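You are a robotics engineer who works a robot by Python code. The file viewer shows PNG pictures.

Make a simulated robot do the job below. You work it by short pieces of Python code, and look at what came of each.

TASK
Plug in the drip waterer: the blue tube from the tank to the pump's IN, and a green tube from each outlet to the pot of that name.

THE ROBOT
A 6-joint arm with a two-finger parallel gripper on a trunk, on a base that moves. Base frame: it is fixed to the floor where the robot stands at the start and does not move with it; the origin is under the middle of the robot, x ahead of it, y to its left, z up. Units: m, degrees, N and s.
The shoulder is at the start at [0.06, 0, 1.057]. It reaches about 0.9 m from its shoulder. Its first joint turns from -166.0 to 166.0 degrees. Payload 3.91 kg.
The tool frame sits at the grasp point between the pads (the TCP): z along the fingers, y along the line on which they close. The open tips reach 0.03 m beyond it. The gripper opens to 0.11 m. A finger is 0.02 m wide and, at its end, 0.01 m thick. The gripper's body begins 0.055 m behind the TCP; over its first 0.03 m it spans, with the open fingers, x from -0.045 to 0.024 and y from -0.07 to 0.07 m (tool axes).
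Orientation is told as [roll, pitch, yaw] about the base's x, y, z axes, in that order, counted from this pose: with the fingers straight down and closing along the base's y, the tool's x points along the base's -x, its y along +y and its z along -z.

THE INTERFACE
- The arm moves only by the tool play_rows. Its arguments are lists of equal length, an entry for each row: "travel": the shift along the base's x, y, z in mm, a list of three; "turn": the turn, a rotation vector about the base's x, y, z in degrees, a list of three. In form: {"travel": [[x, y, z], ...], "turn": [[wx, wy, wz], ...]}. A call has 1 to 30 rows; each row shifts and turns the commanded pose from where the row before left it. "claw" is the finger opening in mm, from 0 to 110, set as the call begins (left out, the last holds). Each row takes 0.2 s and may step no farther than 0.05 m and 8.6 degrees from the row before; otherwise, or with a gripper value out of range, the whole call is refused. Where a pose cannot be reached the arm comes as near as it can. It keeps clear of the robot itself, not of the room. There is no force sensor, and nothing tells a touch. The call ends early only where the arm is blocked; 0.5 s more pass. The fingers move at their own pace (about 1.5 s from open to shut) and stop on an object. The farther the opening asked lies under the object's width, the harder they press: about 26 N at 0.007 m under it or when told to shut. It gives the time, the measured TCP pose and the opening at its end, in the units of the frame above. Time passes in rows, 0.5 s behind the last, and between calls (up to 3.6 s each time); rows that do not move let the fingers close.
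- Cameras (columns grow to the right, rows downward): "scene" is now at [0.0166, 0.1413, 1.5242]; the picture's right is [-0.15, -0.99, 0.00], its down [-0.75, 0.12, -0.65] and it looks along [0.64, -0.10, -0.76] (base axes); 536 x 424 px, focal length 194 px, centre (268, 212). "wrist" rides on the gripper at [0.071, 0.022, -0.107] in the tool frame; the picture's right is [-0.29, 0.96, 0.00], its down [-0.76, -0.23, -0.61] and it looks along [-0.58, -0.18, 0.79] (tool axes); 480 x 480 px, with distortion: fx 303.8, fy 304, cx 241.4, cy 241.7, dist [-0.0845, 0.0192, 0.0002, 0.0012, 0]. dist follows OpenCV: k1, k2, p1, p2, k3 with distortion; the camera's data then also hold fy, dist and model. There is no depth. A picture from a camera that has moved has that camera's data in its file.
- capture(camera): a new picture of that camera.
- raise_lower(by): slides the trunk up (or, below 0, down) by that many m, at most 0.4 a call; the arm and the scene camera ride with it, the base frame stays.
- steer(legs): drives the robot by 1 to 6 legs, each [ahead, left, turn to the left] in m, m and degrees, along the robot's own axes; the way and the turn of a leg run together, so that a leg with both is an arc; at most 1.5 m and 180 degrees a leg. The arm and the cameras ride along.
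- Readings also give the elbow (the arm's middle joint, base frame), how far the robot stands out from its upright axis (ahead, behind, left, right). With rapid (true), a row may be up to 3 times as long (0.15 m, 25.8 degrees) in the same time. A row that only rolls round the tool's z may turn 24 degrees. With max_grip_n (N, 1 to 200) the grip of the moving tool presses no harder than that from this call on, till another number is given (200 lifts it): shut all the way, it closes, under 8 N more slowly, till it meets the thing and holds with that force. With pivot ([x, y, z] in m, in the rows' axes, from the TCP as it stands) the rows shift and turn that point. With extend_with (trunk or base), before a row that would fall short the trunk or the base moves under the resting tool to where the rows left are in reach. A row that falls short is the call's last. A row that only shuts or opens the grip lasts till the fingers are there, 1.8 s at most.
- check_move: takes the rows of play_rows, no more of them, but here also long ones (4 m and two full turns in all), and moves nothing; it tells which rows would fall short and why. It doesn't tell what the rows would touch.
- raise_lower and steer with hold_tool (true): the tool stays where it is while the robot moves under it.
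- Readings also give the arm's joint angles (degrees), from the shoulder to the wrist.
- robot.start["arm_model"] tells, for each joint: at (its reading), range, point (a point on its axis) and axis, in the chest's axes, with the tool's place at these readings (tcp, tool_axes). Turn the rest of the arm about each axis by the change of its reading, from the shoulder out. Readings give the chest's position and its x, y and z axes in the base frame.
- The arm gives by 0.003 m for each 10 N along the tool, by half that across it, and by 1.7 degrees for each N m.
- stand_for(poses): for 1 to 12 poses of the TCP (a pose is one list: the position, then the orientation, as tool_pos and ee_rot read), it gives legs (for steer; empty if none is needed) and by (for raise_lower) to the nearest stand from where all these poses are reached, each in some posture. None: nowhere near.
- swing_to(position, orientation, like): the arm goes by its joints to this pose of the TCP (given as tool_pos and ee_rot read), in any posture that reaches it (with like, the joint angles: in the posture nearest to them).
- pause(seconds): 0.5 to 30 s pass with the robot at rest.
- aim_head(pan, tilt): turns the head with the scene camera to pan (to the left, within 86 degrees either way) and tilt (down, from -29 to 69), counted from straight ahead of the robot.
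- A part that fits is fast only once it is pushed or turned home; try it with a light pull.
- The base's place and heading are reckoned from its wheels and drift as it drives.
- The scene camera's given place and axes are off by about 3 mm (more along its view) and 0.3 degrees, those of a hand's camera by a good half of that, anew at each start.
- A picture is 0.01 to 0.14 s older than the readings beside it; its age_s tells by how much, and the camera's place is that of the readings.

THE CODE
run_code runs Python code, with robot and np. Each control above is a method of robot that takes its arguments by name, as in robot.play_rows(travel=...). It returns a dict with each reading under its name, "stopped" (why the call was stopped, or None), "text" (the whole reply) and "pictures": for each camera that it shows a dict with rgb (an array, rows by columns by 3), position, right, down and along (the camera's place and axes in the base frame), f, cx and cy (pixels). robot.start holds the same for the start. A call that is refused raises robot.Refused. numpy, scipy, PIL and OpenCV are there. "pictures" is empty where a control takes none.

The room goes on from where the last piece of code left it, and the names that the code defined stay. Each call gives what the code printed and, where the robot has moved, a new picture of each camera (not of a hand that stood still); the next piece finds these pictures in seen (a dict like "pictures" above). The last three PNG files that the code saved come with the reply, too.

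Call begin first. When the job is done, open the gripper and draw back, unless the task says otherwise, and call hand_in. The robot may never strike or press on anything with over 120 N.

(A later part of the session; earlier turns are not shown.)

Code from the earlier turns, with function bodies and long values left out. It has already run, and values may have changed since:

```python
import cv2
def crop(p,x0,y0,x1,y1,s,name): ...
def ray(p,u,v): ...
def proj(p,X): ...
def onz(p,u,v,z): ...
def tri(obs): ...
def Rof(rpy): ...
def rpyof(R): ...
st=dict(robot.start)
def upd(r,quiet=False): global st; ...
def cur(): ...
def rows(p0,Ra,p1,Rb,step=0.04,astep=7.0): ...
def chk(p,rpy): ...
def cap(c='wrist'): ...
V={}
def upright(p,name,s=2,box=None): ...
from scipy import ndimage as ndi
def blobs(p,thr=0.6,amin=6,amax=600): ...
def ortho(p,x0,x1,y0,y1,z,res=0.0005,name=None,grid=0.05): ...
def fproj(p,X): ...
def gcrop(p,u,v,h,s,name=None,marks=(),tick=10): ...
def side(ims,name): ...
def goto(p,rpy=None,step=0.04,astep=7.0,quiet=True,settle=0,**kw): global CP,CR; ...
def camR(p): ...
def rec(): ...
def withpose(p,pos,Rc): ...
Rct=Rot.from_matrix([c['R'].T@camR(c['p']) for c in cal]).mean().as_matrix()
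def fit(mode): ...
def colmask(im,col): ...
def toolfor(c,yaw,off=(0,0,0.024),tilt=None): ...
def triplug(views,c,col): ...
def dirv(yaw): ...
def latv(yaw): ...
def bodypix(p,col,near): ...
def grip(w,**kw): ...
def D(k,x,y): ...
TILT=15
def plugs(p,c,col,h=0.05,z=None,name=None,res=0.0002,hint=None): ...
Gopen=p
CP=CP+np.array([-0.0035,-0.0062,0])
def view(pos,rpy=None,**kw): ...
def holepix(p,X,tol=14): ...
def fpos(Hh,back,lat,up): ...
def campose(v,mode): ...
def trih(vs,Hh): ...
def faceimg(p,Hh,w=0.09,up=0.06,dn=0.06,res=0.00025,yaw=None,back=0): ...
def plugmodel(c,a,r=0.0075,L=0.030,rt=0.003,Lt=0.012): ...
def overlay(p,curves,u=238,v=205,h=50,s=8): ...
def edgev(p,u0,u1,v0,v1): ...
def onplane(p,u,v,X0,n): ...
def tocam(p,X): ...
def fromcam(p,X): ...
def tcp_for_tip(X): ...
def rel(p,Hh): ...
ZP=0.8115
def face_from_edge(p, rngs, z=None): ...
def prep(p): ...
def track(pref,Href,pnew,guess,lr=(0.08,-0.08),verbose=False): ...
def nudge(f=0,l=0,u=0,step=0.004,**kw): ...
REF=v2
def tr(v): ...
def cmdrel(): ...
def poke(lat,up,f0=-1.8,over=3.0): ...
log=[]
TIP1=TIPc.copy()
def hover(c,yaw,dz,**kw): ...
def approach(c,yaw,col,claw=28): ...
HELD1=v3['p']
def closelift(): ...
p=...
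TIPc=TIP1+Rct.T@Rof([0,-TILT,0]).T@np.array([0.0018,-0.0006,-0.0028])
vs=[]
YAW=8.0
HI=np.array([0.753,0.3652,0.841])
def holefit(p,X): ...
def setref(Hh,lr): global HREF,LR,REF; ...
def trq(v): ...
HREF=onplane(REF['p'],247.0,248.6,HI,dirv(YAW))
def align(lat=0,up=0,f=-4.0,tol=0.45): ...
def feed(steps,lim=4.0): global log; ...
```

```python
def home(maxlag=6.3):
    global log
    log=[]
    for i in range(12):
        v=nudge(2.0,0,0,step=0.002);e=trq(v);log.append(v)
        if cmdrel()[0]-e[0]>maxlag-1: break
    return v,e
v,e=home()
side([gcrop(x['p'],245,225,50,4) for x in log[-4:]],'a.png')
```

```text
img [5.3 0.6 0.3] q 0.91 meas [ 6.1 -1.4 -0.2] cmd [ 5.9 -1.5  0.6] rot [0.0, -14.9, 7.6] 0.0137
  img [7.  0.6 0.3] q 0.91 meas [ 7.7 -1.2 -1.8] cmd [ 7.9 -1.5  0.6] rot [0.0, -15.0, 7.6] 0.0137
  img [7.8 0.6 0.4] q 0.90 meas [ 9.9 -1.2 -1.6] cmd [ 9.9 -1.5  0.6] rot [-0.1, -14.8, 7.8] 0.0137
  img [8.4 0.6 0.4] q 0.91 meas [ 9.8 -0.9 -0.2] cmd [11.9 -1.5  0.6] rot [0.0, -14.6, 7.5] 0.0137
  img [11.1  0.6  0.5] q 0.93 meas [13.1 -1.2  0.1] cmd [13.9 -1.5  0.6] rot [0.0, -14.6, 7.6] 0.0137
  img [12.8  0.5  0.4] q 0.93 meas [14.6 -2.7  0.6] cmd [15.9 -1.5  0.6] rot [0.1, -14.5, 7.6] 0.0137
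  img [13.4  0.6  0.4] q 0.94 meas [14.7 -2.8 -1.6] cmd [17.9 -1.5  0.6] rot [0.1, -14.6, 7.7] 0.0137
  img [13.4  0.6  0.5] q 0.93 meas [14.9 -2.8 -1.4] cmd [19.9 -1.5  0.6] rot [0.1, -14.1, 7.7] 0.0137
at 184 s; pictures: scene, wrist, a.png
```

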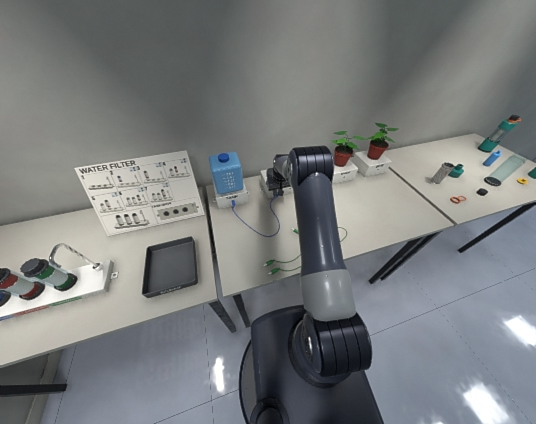

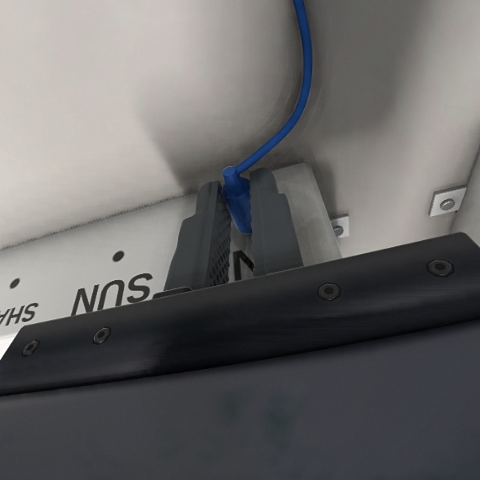

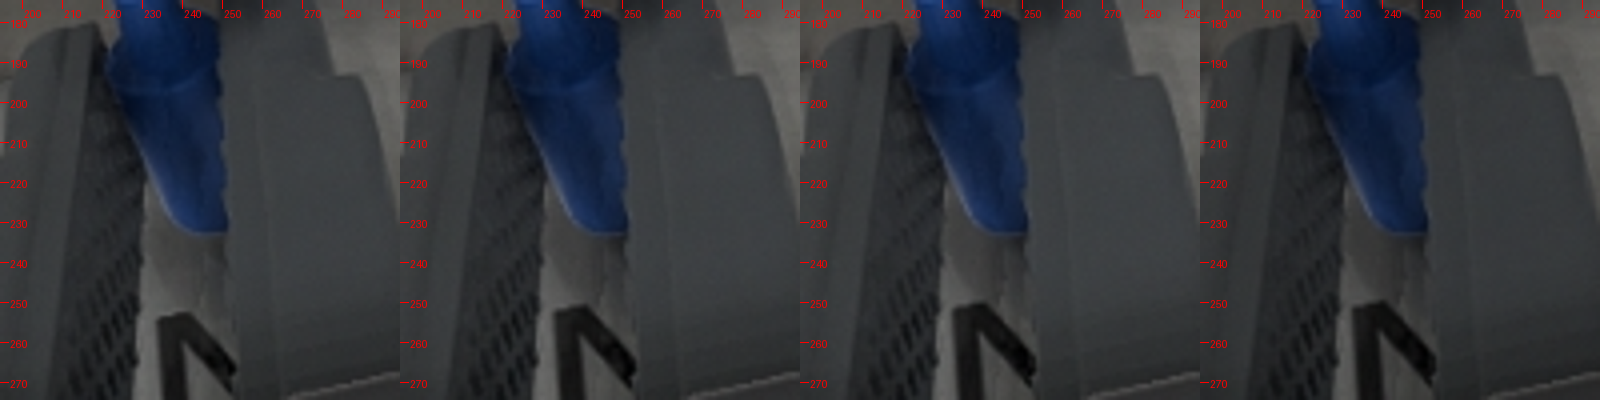

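```python
def pull_release(e):
    c=cmdrel()[0]
    v=nudge(e[0]-2.0-c,0,0,step=0.003);e2=trq(v)
    v=nudge(4.5,0,0,step=0.002);e3=trq(v)
    v=nudge(-2,0,0,step=0.002)
    print('held' if e2[0]>e[0]-0.8 else 'MOVED')
    grip(30);pA=cap()
    nudge(-6,0,30,step=0.01)
    v=nudge(-20,0,25,step=0.02)
    return pA
pA=pull_release(e)
gcrop(pA,245,215,60,5,'a.png')
goto([0.56,0.33,1.05],[0,12,8],claw=110,settle=2);p=cap();V['g1']=p
ortho(p,0.3,0.8,0.02,0.66,0.807,0.0006,'b.png')
```

```text
img [13.5  0.4  0.5] q 0.93 meas [14.2 -2.8 -2.1] cmd [11.4 -1.5  0.6] rot [0.1, -15.3, 7.7] 0.0137
  img [13.5  0.5  0.4] q 0.94 meas [14.4 -2.9 -1.8] cmd [15.9 -1.5  0.6] rot [0.1, -14.8, 7.6] 0.0137
held
t 188.1 pos [0.7325, 0.363, 0.8624] rot [0.1, -14.8, 7.6] w 0.0296 j [1.8, 63.1, 0.0, 55.5, 3.6, 46.8, -11.9] stop None
at 192 s; pictures: scene, wrist, a.png, b.png
```

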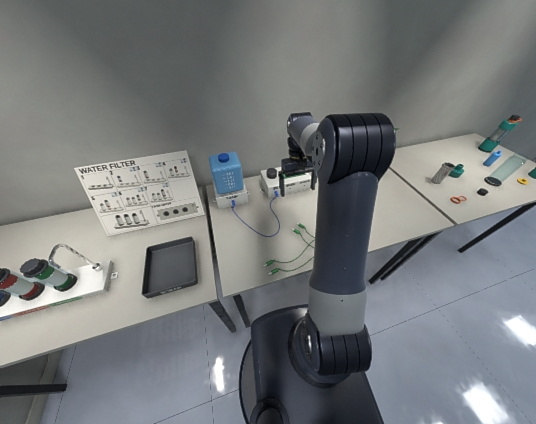

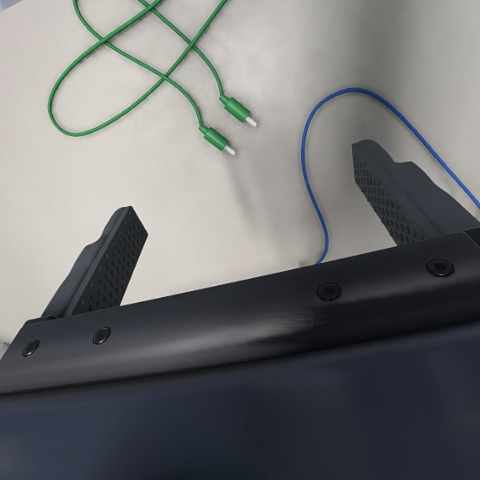

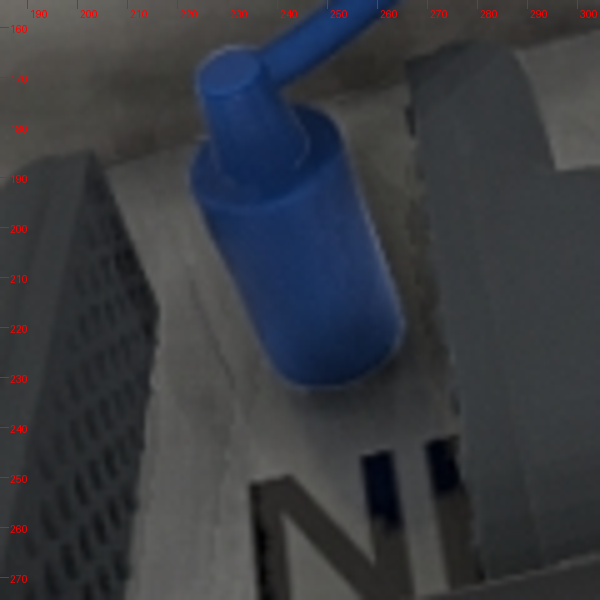

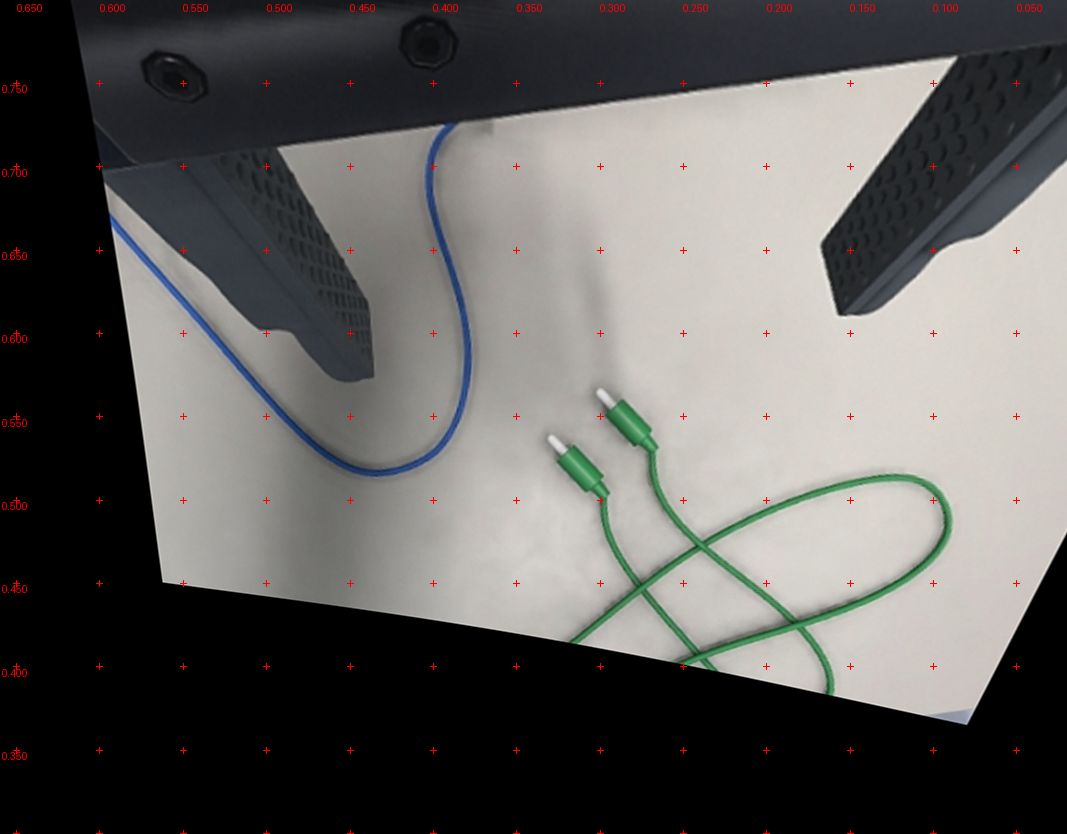

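```python
print(chk([0.36,0.44,0.93],[0,-15,103]))
goto([0.45,0.40,1.0],[0,-15,50],claw=40)
c=np.array([0.353,0.447,ZP])
P,R=hover(c,103,0.08);p=cap();print(st['joint angles'],st['stopped'])
o=plugs(p,c,'g',0.07,name='a.png',hint=103);print(o)
```

```text
every row is in reach
[-2.1, 22.2, 0.0, 123.7, 23.7, 39.4, -120.0] None
[{'c': array([0.3555, 0.4396, 0.8115]), 'yaw': 109.6, 'len': 0.0333, 'wid': 0.0147}, {'c': array([0.3923, 0.452 , 0.8115]), 'yaw': 109.7, 'len': 0.0335, 'wid': 0.0154}]
at 196 s; pictures: scene, wrist, a.png
```

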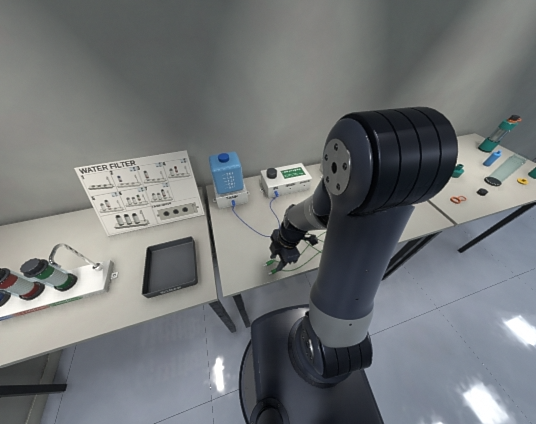

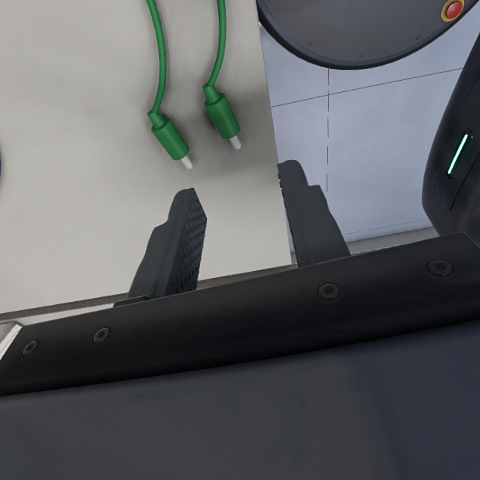

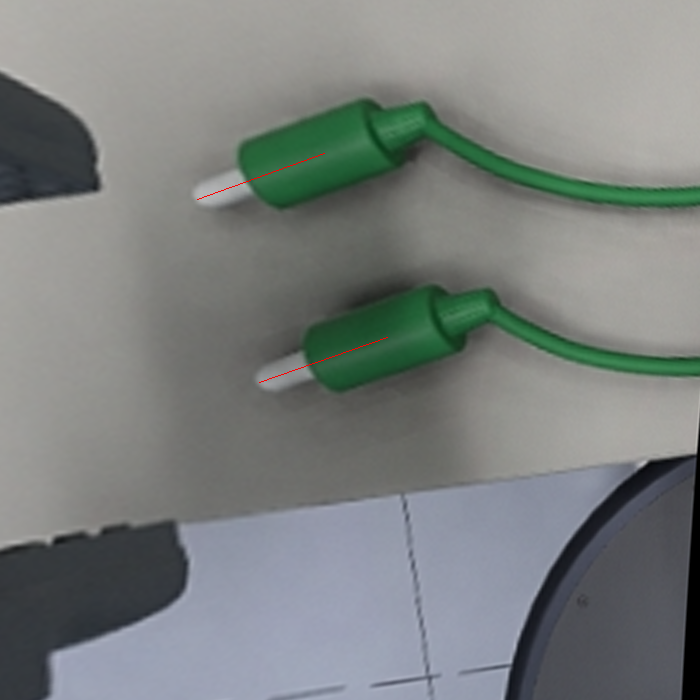

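```python
G=approach(o[0]['c'],o[0]['yaw'],'g')
side([gcrop(q,240,205,50,6) for q in (Gopen,G)],'a.png')
```

```text
25mm {'c': array([0.3559, 0.4402, 0.8115]), 'yaw': 109.1, 'len': 0.0369, 'wid': 0.0142}
0.012 {'c': array([0.3567, 0.4397, 0.8115]), 'yaw': 110.1, 'len': 0.037, 'wid': 0.0138} moved [5.3 3.5]
0.004 {'c': array([0.3555, 0.4394, 0.8115]), 'yaw': 109.8, 'len': 0.0378, 'wid': 0.0139} moved [-0.4 -0.3]
[0.3609, 0.4341, 0.8316] [246.7341 204.2022]
at 200 s; pictures: scene, wrist, a.png
```

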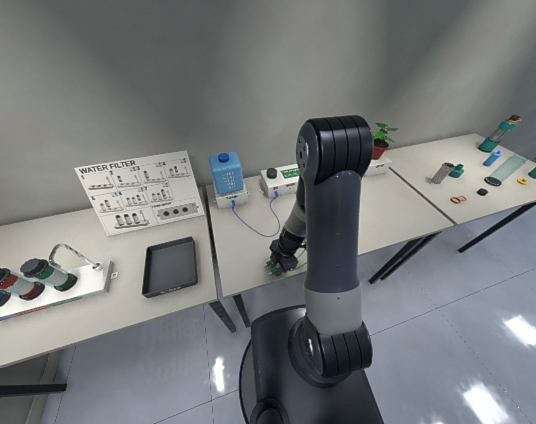

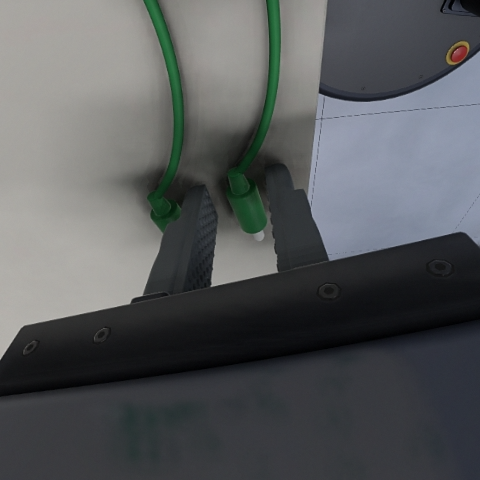

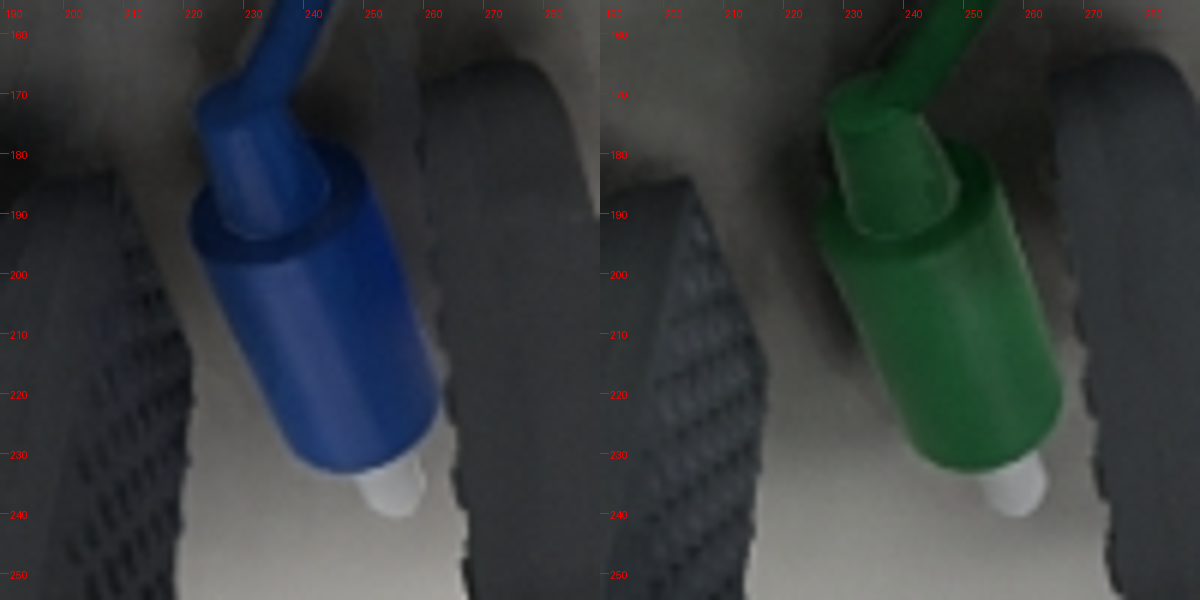

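```python
Hd=closelift()
if st['gripper_width']>0.012:
    goto([0.38,0.39,0.97],[0,-15,95],step=0.02,astep=5)
    goto([0.45,0.26,1.10],[0,-15,60],step=0.02,astep=5)
    goto([0.58,0.12,1.13],[0,-15,20],step=0.02,astep=5)
    goto([0.66,0.13,1.08],[0,-15,YAW],step=0.02,astep=5,settle=2,quiet=False)
    p=cap()
    side([gcrop(q,240,205,50,5) for q in (HELD1,Hd,p)],'a.png')
    crop(cap('scene'),220,150,400,290,5,'b.png')
```

```text
t 201.0 pos [0.3606, 0.4327, 0.8317] rot [0.1, -15.1, 109.3] w 0.0133 j [-1.4, 39.5, 0.0, 121.4, 32.3, 27.5, -137.9] stop None
t 203.4 pos [0.3597, 0.4342, 0.8578] rot [0.1, -14.9, 109.1] w 0.0132 j [-1.6, 34.0, 0.0, 121.8, 27.8, 32.0, -132.5] stop None
t 212.9 pos [0.6564, 0.1277, 1.0787] rot [0.0, -15.2, 7.6] w 0.0133 j [26.1, 46.2, 0.0, 48.0, 8.8, 73.3, -35.7] stop None
at 213 s; pictures: scene, wrist, a.png, b.png
```

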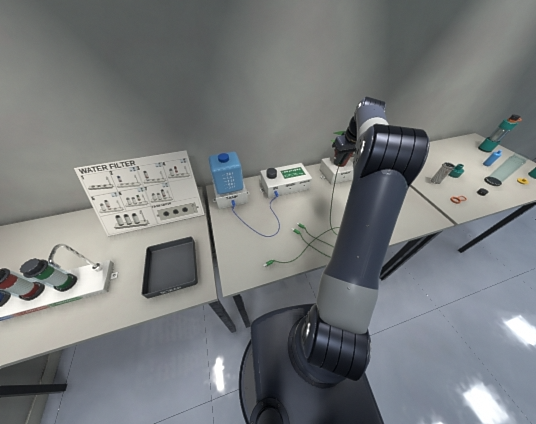

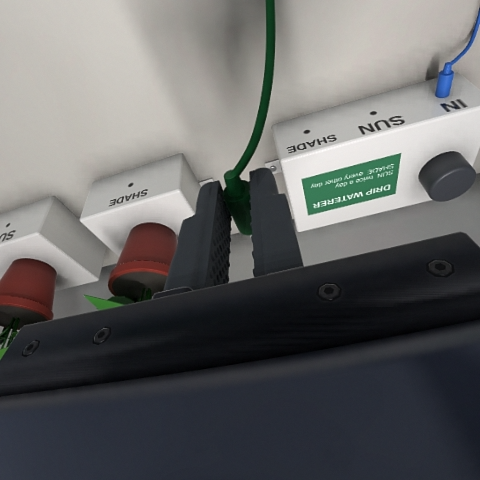

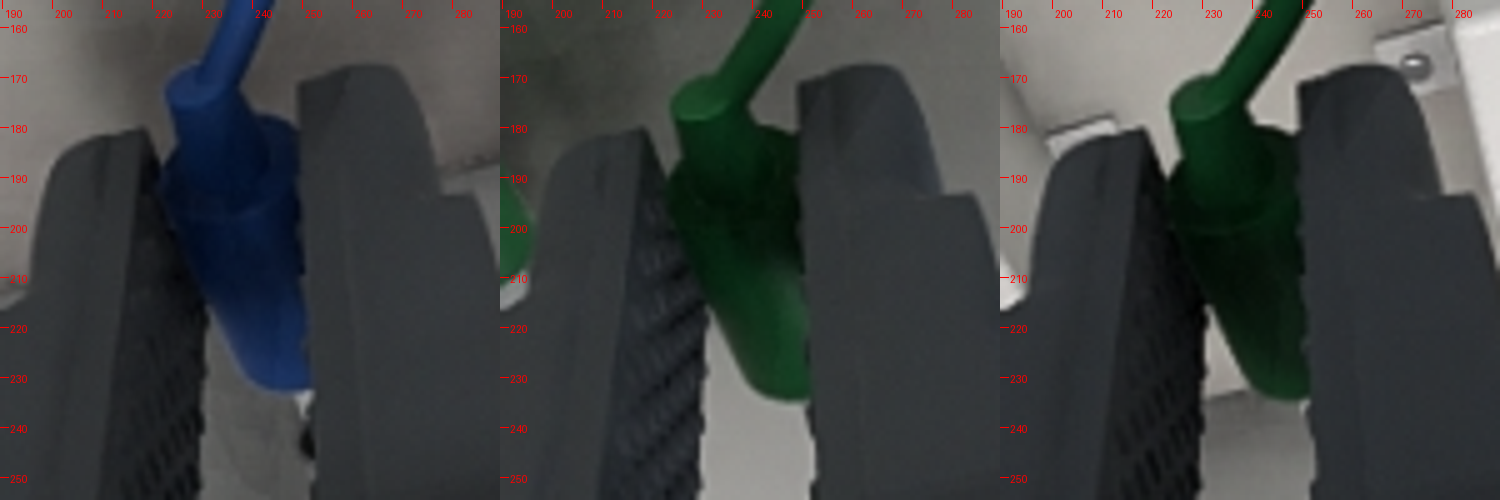

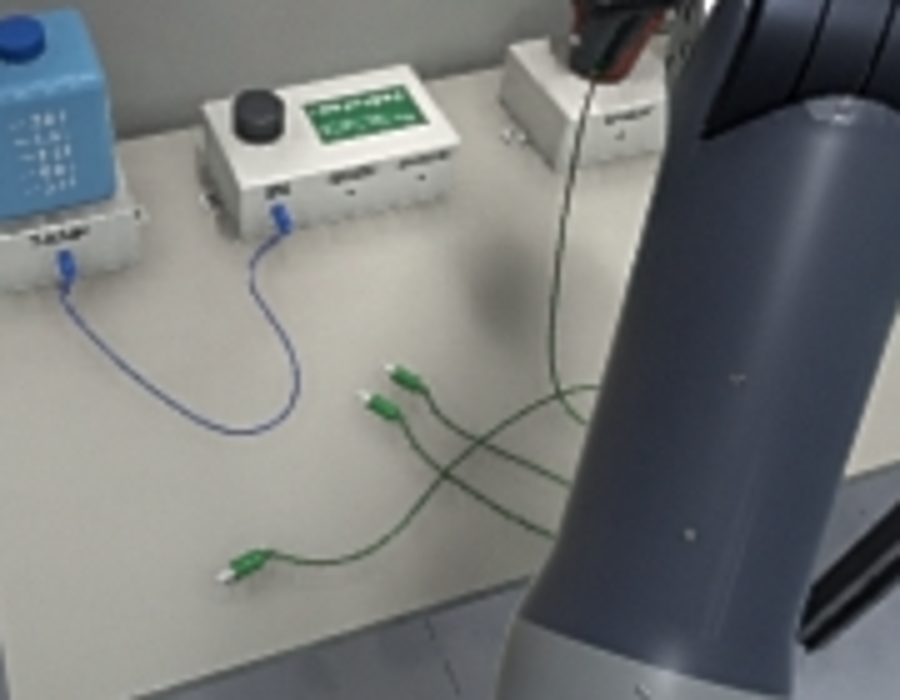

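```python
print(chk([0.58,0.10,1.27],[0,-15,YAW]))
goto([0.58,0.10,1.27],[0,-15,YAW],step=0.015,settle=4,quiet=False)
crop(cap('scene'),220,110,440,290,4,'a.png')
goto([0.66,0.12,1.15],[0,-15,YAW],step=0.015)
goto([0.69,0.2,1.0],[0,-15,YAW],step=0.015)
goto([0.68,0.29,0.91],[0,-15,YAW],step=0.015,settle=2,quiet=False)
crop(cap('scene'),220,110,440,290,4,'b.png')
```

```text
every row is in reach
t 216.7 pos [0.5767, 0.099, 1.2689] rot [0.0, -15.3, 7.7] w 0.0133 j [32.9, 37.6, 0.0, 29.5, 10.1, 101.0, -37.9] stop None
t 224.3 pos [0.677, 0.2917, 0.9083] rot [0.0, -15.3, 7.7] w 0.0132 j [9.6, 52.3, 0.0, 68.3, 6.5, 45.0, -21.6] stop None
at 224 s; pictures: scene, wrist, a.png, b.png
```

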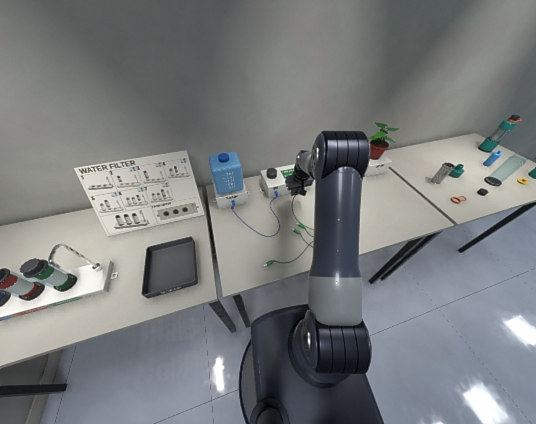

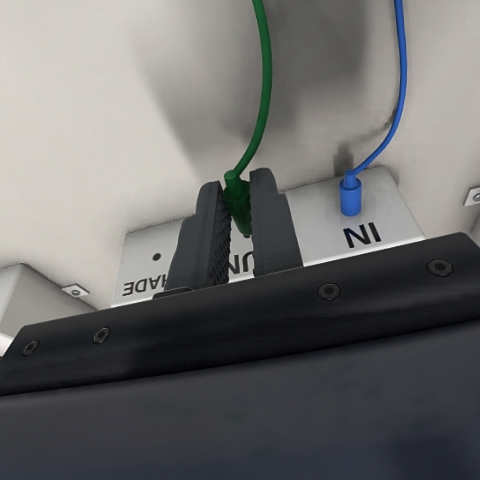

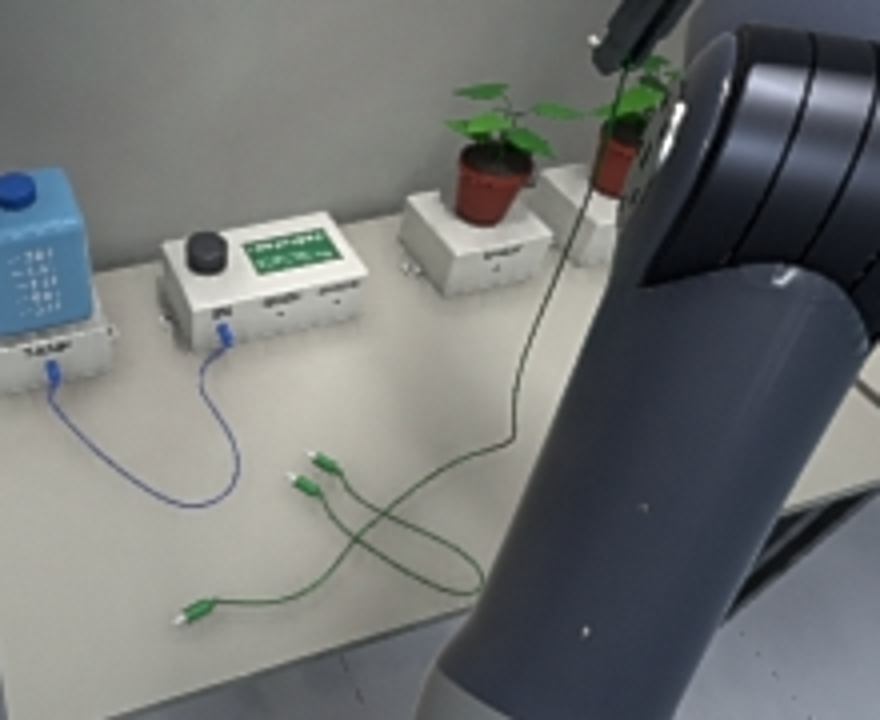

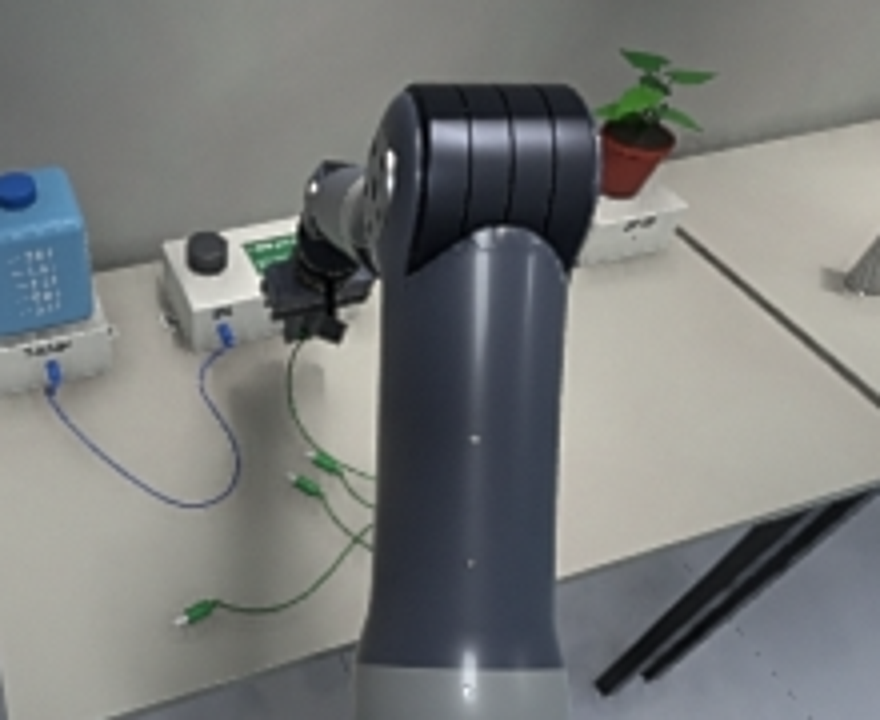

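```python
TIP0=TIPc.copy()
AXc=Rct.T@Rof([0,-TILT,0]).T@np.array([1.,0,0])
def frontv(p,col):
    rgb=np.array(p['rgb']).astype(float);o=[]
    for u in range(243,248):
        c=rgb[215:246,u,0]   # red channel: low on the plug, higher on the grey behind
        lo=np.median(c[8:13]);hi=np.median(c[24:30]);th=(lo+hi)/2
        i=12+np.argmax(c[12:]>th);o.append(215+i-1+(th-c[i-1])/(c[i]-c[i-1]))
    return np.mean(o)
def rearv(p):
    rgb=np.array(p['rgb']).astype(float);o=[]
    for u in range(225,229):
        c=rgb[158:184,u,0];hi=np.median(c[0:4]);lo=np.median(c[18:24]);th=(lo+hi)/2
        i=np.argmax(c<th);o.append(158+i-1+(th-c[i-1])/(c[i]-c[i-1]))
    return np.mean(o)
print('blue1',frontv(HELD1,'b'),rearv(HELD1),'blue2',frontv(REF['p'],'b'),rearv(REF['p']))
FV0,RV0=frontv(REF['p'],'b'),rearv(REF['p'])
HS=fpos(HI,0,-0.0795,0)
vs=[]
for b,l,u in[(0.025,-0.04,0.012),(0.025,0.016,0.012)]:
    v=view(tcp_for_tip(fpos(HS,b,l,u)));vs.append(v);print(holepix(v['p'],HS),[(onz(v['p'],b[0],b[1],0.841)) for b in blobs(v['p'],amin=30)])
print('now',frontv(v['p'],'g'),rearv(v['p']))
side([gcrop(v['p'],260,220,80,3,tick=20) for v in vs],'a.png')
```

```text
blue1 232.41713337870178 168.81378893097644 blue2 232.50713684056058 168.67495567727764
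((np.float64(322.67), np.float64(231.91), 88, np.int64(12), np.int64(9)), array([324.0336, 230.7175])) [array([0.7651, 0.2857, 0.841 ])]
((np.float64(239.47), np.float64(252.29), 74, np.int64(10), np.int64(9)), array([238.8792, 251.5509])) [array([0.765 , 0.2867, 0.841 ]), array([0.7759, 0.2071, 0.841 ])]
now 234.31758498233376 171.69491759970373
at 227 s; pictures: scene, wrist, a.png
```

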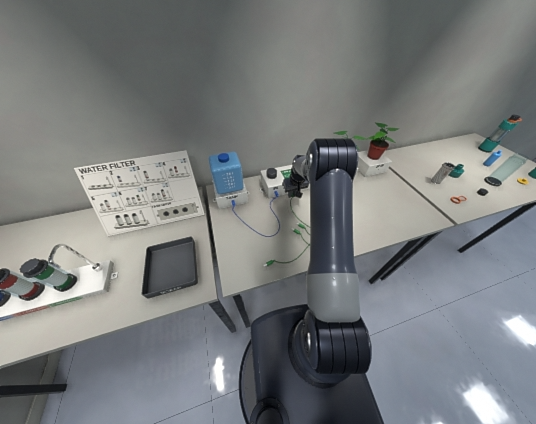

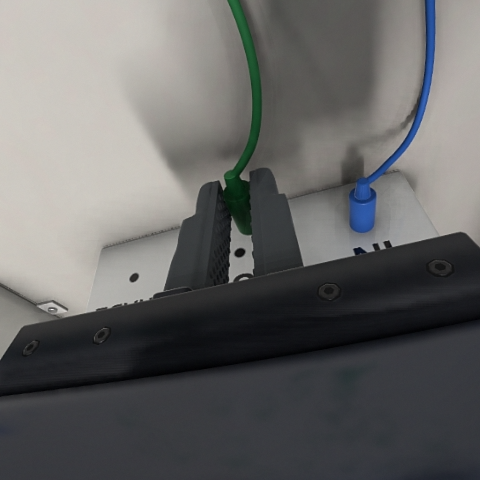

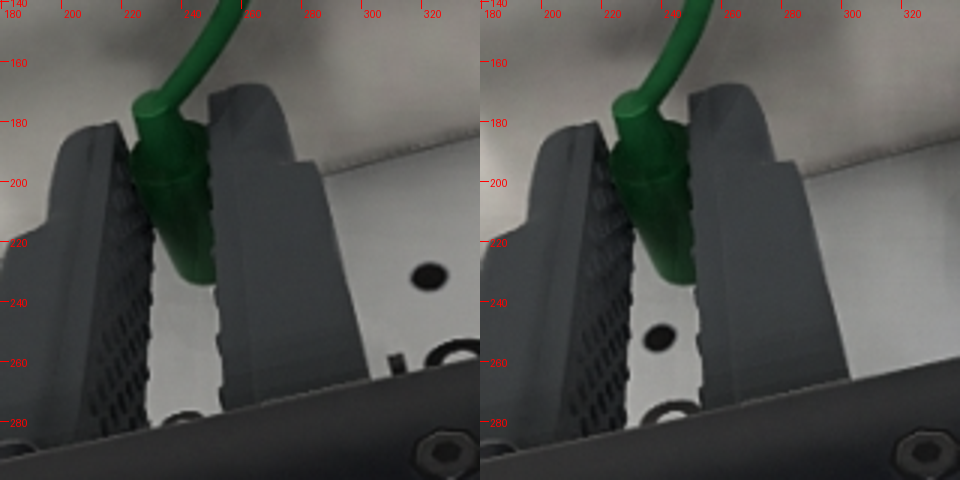

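```python
TIPc=TIP0+0.0017*AXc
HS=np.array([0.7645,0.2863,0.841])
def setref(Hh,lr):
    global REF,HREF,LR
    view(tcp_for_tip(fpos(Hh,0.02,0.014,0.004)),[0,-TILT,YAW])
    REF=view(tcp_for_tip(fpos(Hh,0.008,0.0125,0.0015)));LR=lr
    for it in range(3):
        u,v_,a=holefit(REF['p'],Hh)
        if 238<u<244.3: break
        REF=nudge(0,(u-241.5)*0.55,0)
    HREF=onplane(REF['p'],u,v_,Hh,dirv(YAW))
    print('hole px',u,v_,a,'HREF',HREF,'rel',rel(REF['p'],HREF))
    return gcrop(REF['p'],245,235,40,6,marks=[(u,v_),(*fproj(REF['p'],fromcam(REF['p'],TIPc))[0],(255,255,0))])
im=setref(HS,(0.12,-0.125))
v,e=align(0.4,0.3)
v,e=feed([3,2.5,2.5],lim=2.5)
side([im]+[gcrop(x['p'],245,235,40,6) for x in log[-2:]],'a.png')
```

```text
hole px 241.22018883319734 253.82512946896907 94.6461780929866 HREF [0.7646 0.2858 0.8419] rel [-9.7511 11.9368 -0.3063]
  img [-3.8  1.1  0.4] q 0.98 meas [-3.9  0.1  1.2] cmd [-4.   0.4  0.3] rot [0.1, -15.1, 7.7] 0.0132
  img [-4.3  0.5  0.7] q 0.97 meas [-2.8 -0.1 -0.1] cmd [-4.  -0.3  0.2] rot [0.1, -15.1, 7.7] 0.0132
  img [-4.2  0.5  0.6] q 0.97 meas [-2.8 -0.1 -0.1] cmd [-4.  -0.3  0.2] rot [0.1, -15.1, 7.7] 0.0132
  img [-1.5  0.4  0.6] q 0.98 meas [-1.8 -0.2  0.6] cmd [-1.  -0.3  0.2] rot [0.1, -15.1, 7.7] 0.0132
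  img [ 1.3 -0.   0.9] q 0.97 meas [ 1.5 -1.1  0.7] cmd [ 1.5 -0.3  0.2] rot [0.1, -15.1, 7.7] 0.0132
  img [2.7 0.1 1.1] q 0.97 meas [ 4.5 -0.2  0.7] cmd [ 4.  -0.3  0.2] rot [-0.1, -15.0, 7.6] 0.0132
at 234 s; pictures: scene, wrist, a.png
```

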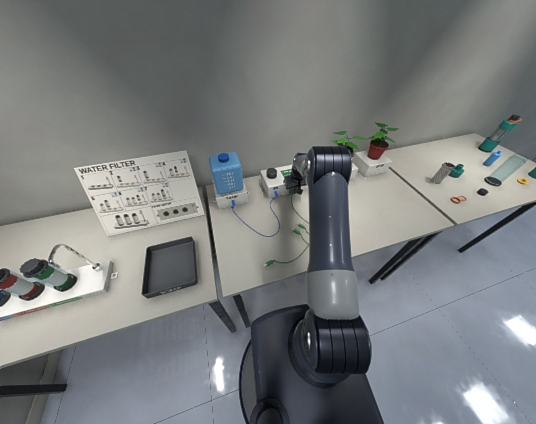

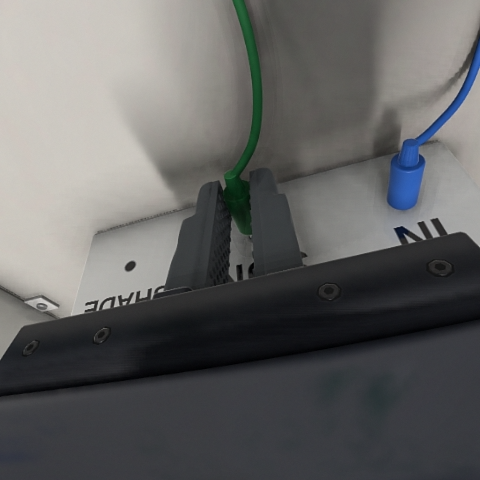

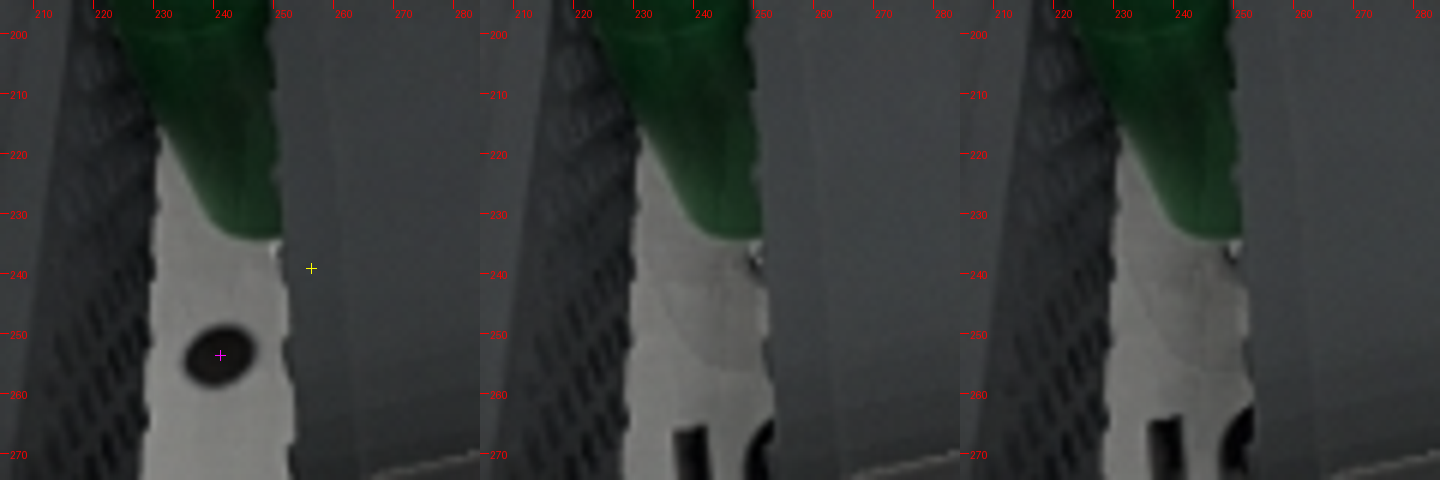

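```python
v,e=home()
print(frontv(v['p'],'g'),rearv(v['p']))
side([gcrop(x['p'],245,215,55,4) for x in log[-3:]],'a.png')
```

```text
img [4.7 0.3 1.2] q 0.96 meas [4.8 0.3 0.8] cmd [ 6.  -0.3  0.2] rot [0.0, -15.0, 7.6] 0.0132
  img [6.4 0.2 1. ] q 0.97 meas [ 6.9 -0.2  0.2] cmd [ 8.  -0.3  0.2] rot [0.1, -15.0, 7.6] 0.0132
  img [7.1 0.3 1.2] q 0.97 meas [ 6.5 -0.1  0.4] cmd [10.  -0.3  0.2] rot [0.0, -14.8, 7.6] 0.0132
  img [7.6 0.5 1.3] q 0.97 meas [ 7.9 -1.   0.8] cmd [12.  -0.3  0.2] rot [0.0, -14.6, 7.8] 0.0132
  img [8.5 0.5 1.4] q 0.96 meas [10.8 -0.3  0.8] cmd [14.  -0.3  0.2] rot [0.1, -14.6, 7.8] 0.0132
234.01692761315053 171.96313316993462
at 238 s; pictures: scene, wrist, a.png
```

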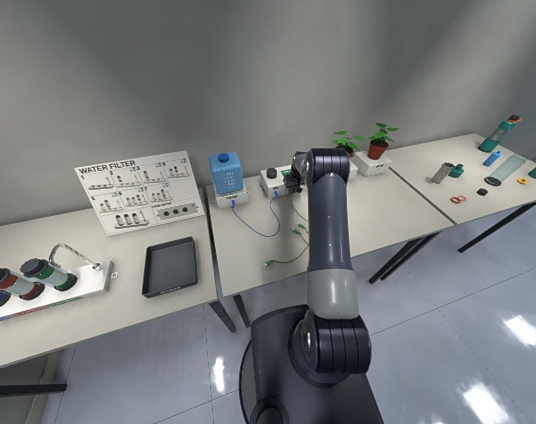

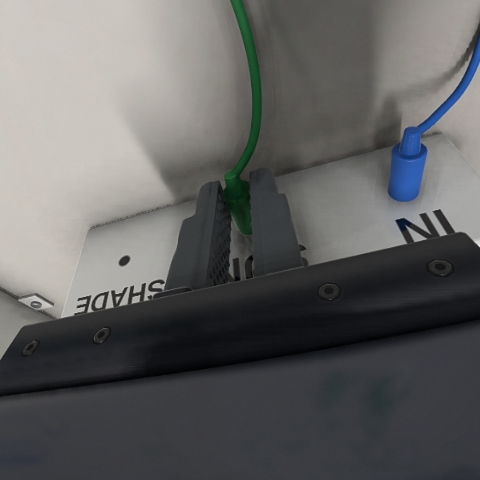

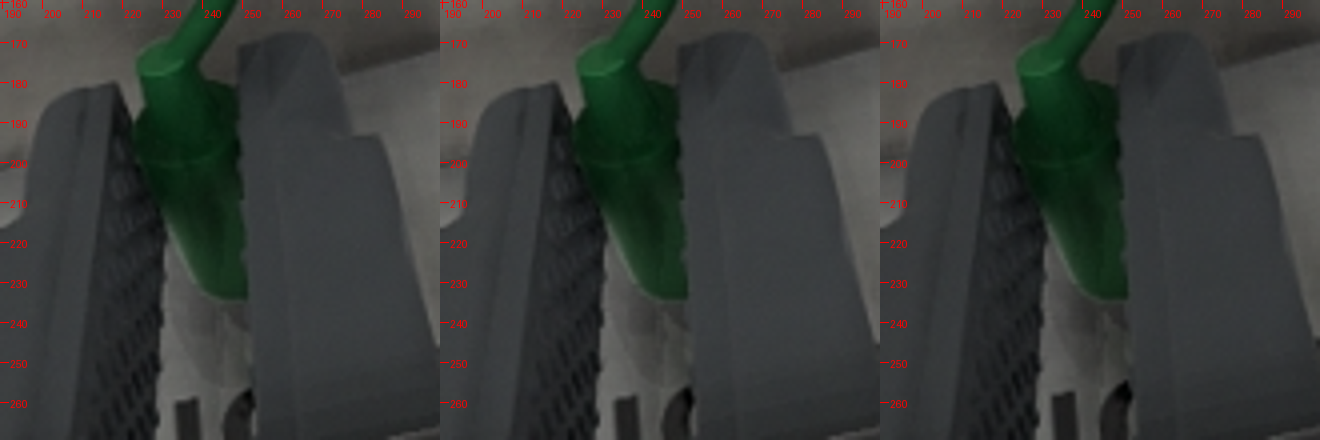

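```python
def home(maxlag=7.5):
    global log
    log=[];last=-99
    for i in range(12):
        v=nudge(1.8,0,0,step=0.002);e=trq(v);log.append(v)
        lag=cmdrel()[0]-e[0]
        if lag>maxlag or (e[0]>10.5 and e[0]-last<0.3 and lag>5): break
        last=e[0]
    return v,e
v,e=home()
print(frontv(v['p'],'g'),rearv(v['p']))
side([gcrop(x['p'],245,215,55,4) for x in log[-3:]],'a.png')
```

```text
img [12.4  0.5  1.4] q 0.95 meas [13.1  0.  -1. ] cmd [15.8 -0.3  0.2] rot [0.1, -14.7, 7.8] 0.0132
  img [12.6  0.6  1.5] q 0.96 meas [13.5  0.1 -0.9] cmd [17.6 -0.3  0.2] rot [0.1, -14.5, 7.9] 0.0132
234.225699023199 171.98822115384618
at 240 s; pictures: scene, wrist, a.png
```

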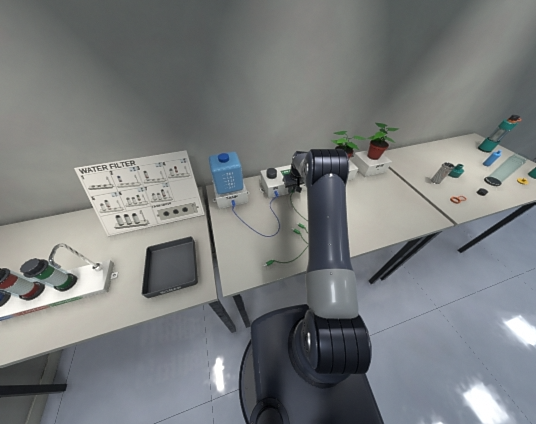

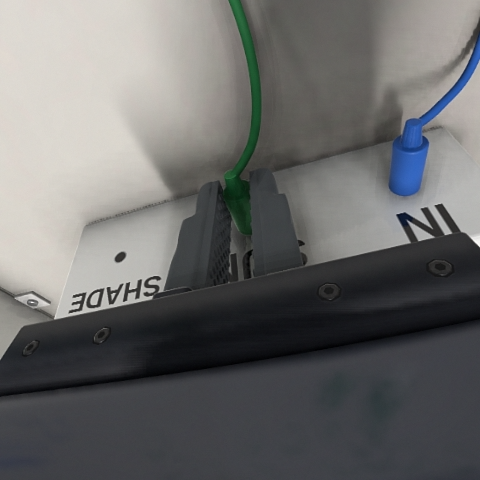

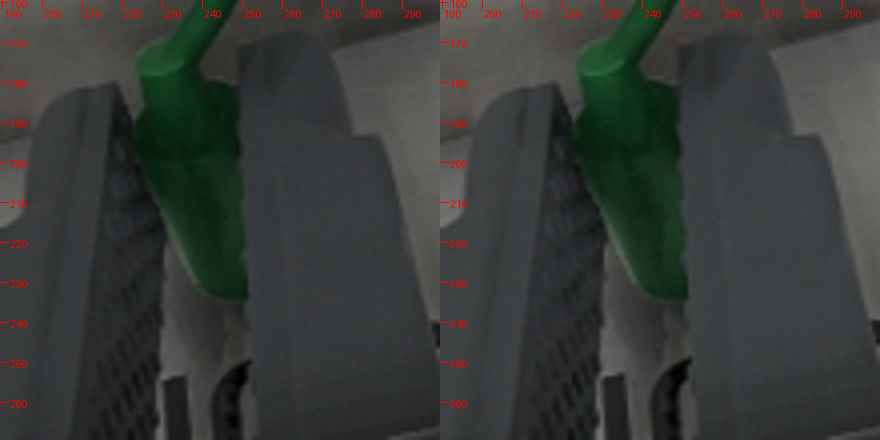

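```python
v=nudge(1.3,0,0,step=0.002);e=trq(v)
pA=pull_release(e)
gcrop(pA,245,215,60,5,'a.png')
goto([0.56,0.26,1.03],[0,15,8],claw=110,settle=2);p=cap();V['g2']=p
ortho(p,0.32,0.75,0.0,0.52,0.807,0.0005,'b.png')
```

```text
img [12.6  0.6  1.5] q 0.95 meas [13.5  0.1 -0.9] cmd [18.9 -0.3  0.2] rot [0.1, -14.5, 7.9] 0.0132
  img [13.4 -0.1  0.9] q 0.96 meas [13.   0.2 -1.5] cmd [10.6 -0.3  0.2] rot [0.0, -15.4, 7.7] 0.0132
  img [12.9  0.3  1.2] q 0.96 meas [13.3  0.1 -1.1] cmd [15.1 -0.3  0.2] rot [0.0, -14.9, 7.8] 0.0132
held
t 243.9 pos [0.7407, 0.2866, 0.864] rot [0.0, -15.1, 7.7] w 0.0297 j [9.1, 65.1, 0.0, 51.0, 5.8, 49.5, -20.3] stop None
at 248 s; pictures: scene, wrist, a.png, b.png
```

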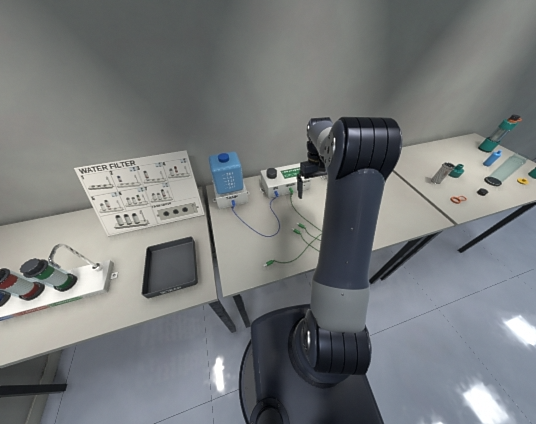

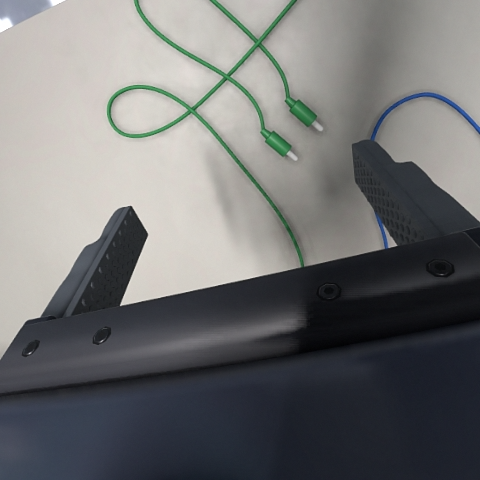

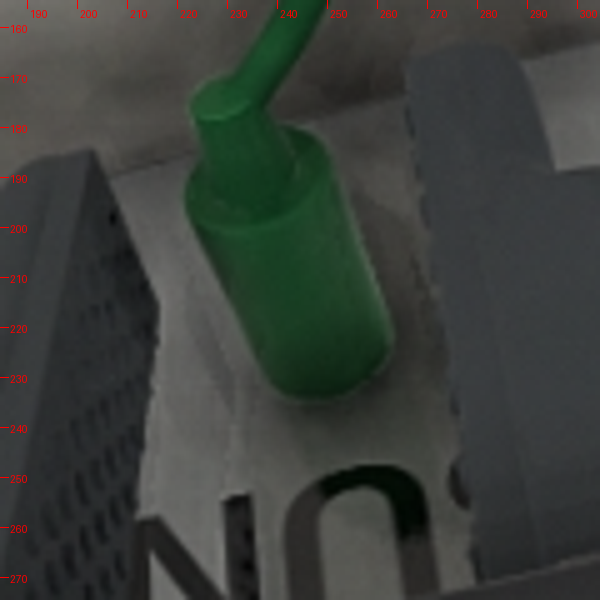

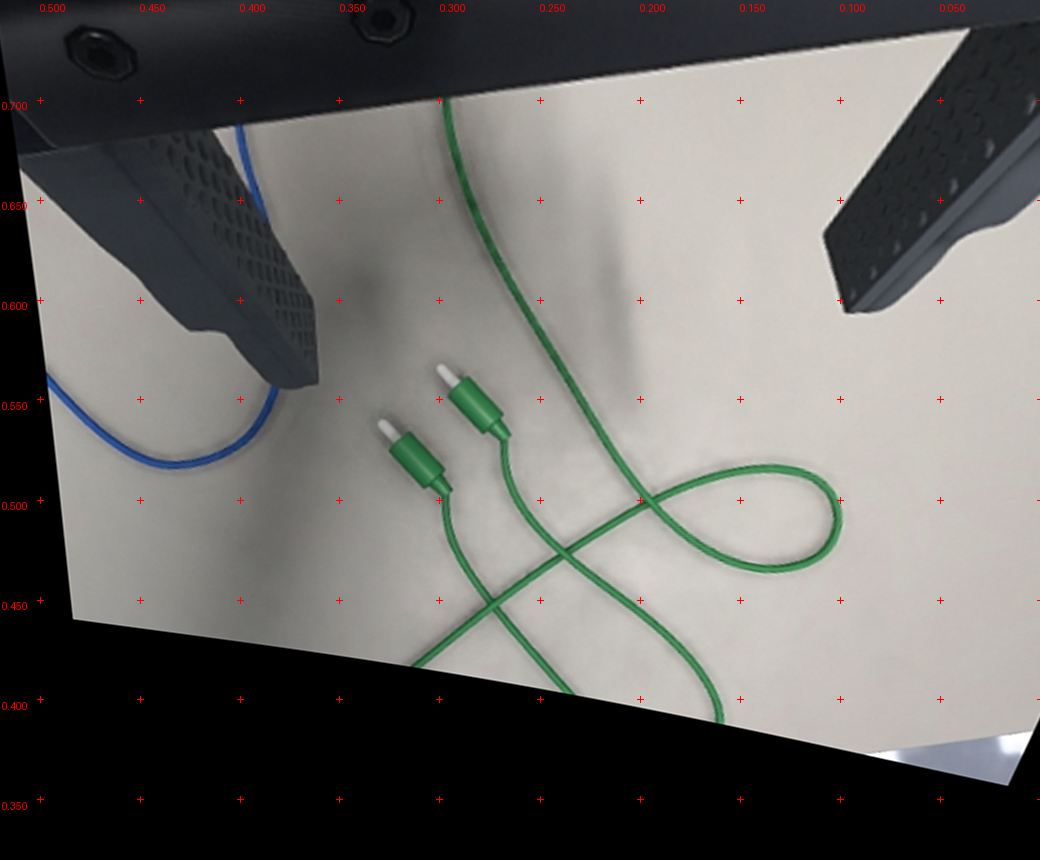

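```python
o=plugs(p,[0.547,0.281],'g',0.04,hint=42);print(o)
goto([0.54,0.27,0.95],[0,-15,42],claw=28)
G=approach(o[0]['c'],o[0]['yaw'],'g')
side([gcrop(q,240,205,50,6) for q in (Gopen,G)],'a.png')
```

```text
[{'c': array([0.5464, 0.2817, 0.8115]), 'yaw': 43.5, 'len': 0.0287, 'wid': 0.0142}, {'c': array([0.519 , 0.3103, 0.8115]), 'yaw': 43.7, 'len': 0.0289, 'wid': 0.0142}]
25mm {'c': array([0.5446, 0.2798, 0.8115]), 'yaw': 42.0, 'len': 0.0364, 'wid': 0.014}
0.012 {'c': array([0.5437, 0.2803, 0.8115]), 'yaw': 43.0, 'len': 0.0366, 'wid': 0.0134} moved [ 1.8 -1.9]
0.004 {'c': array([0.546 , 0.2811, 0.8115]), 'yaw': 43.5, 'len': 0.037, 'wid': 0.0137} moved [-1.4  0.2]
[0.5375, 0.2744, 0.8322] [245.0634 205.8186]
at 253 s; pictures: scene, wrist, a.png
```

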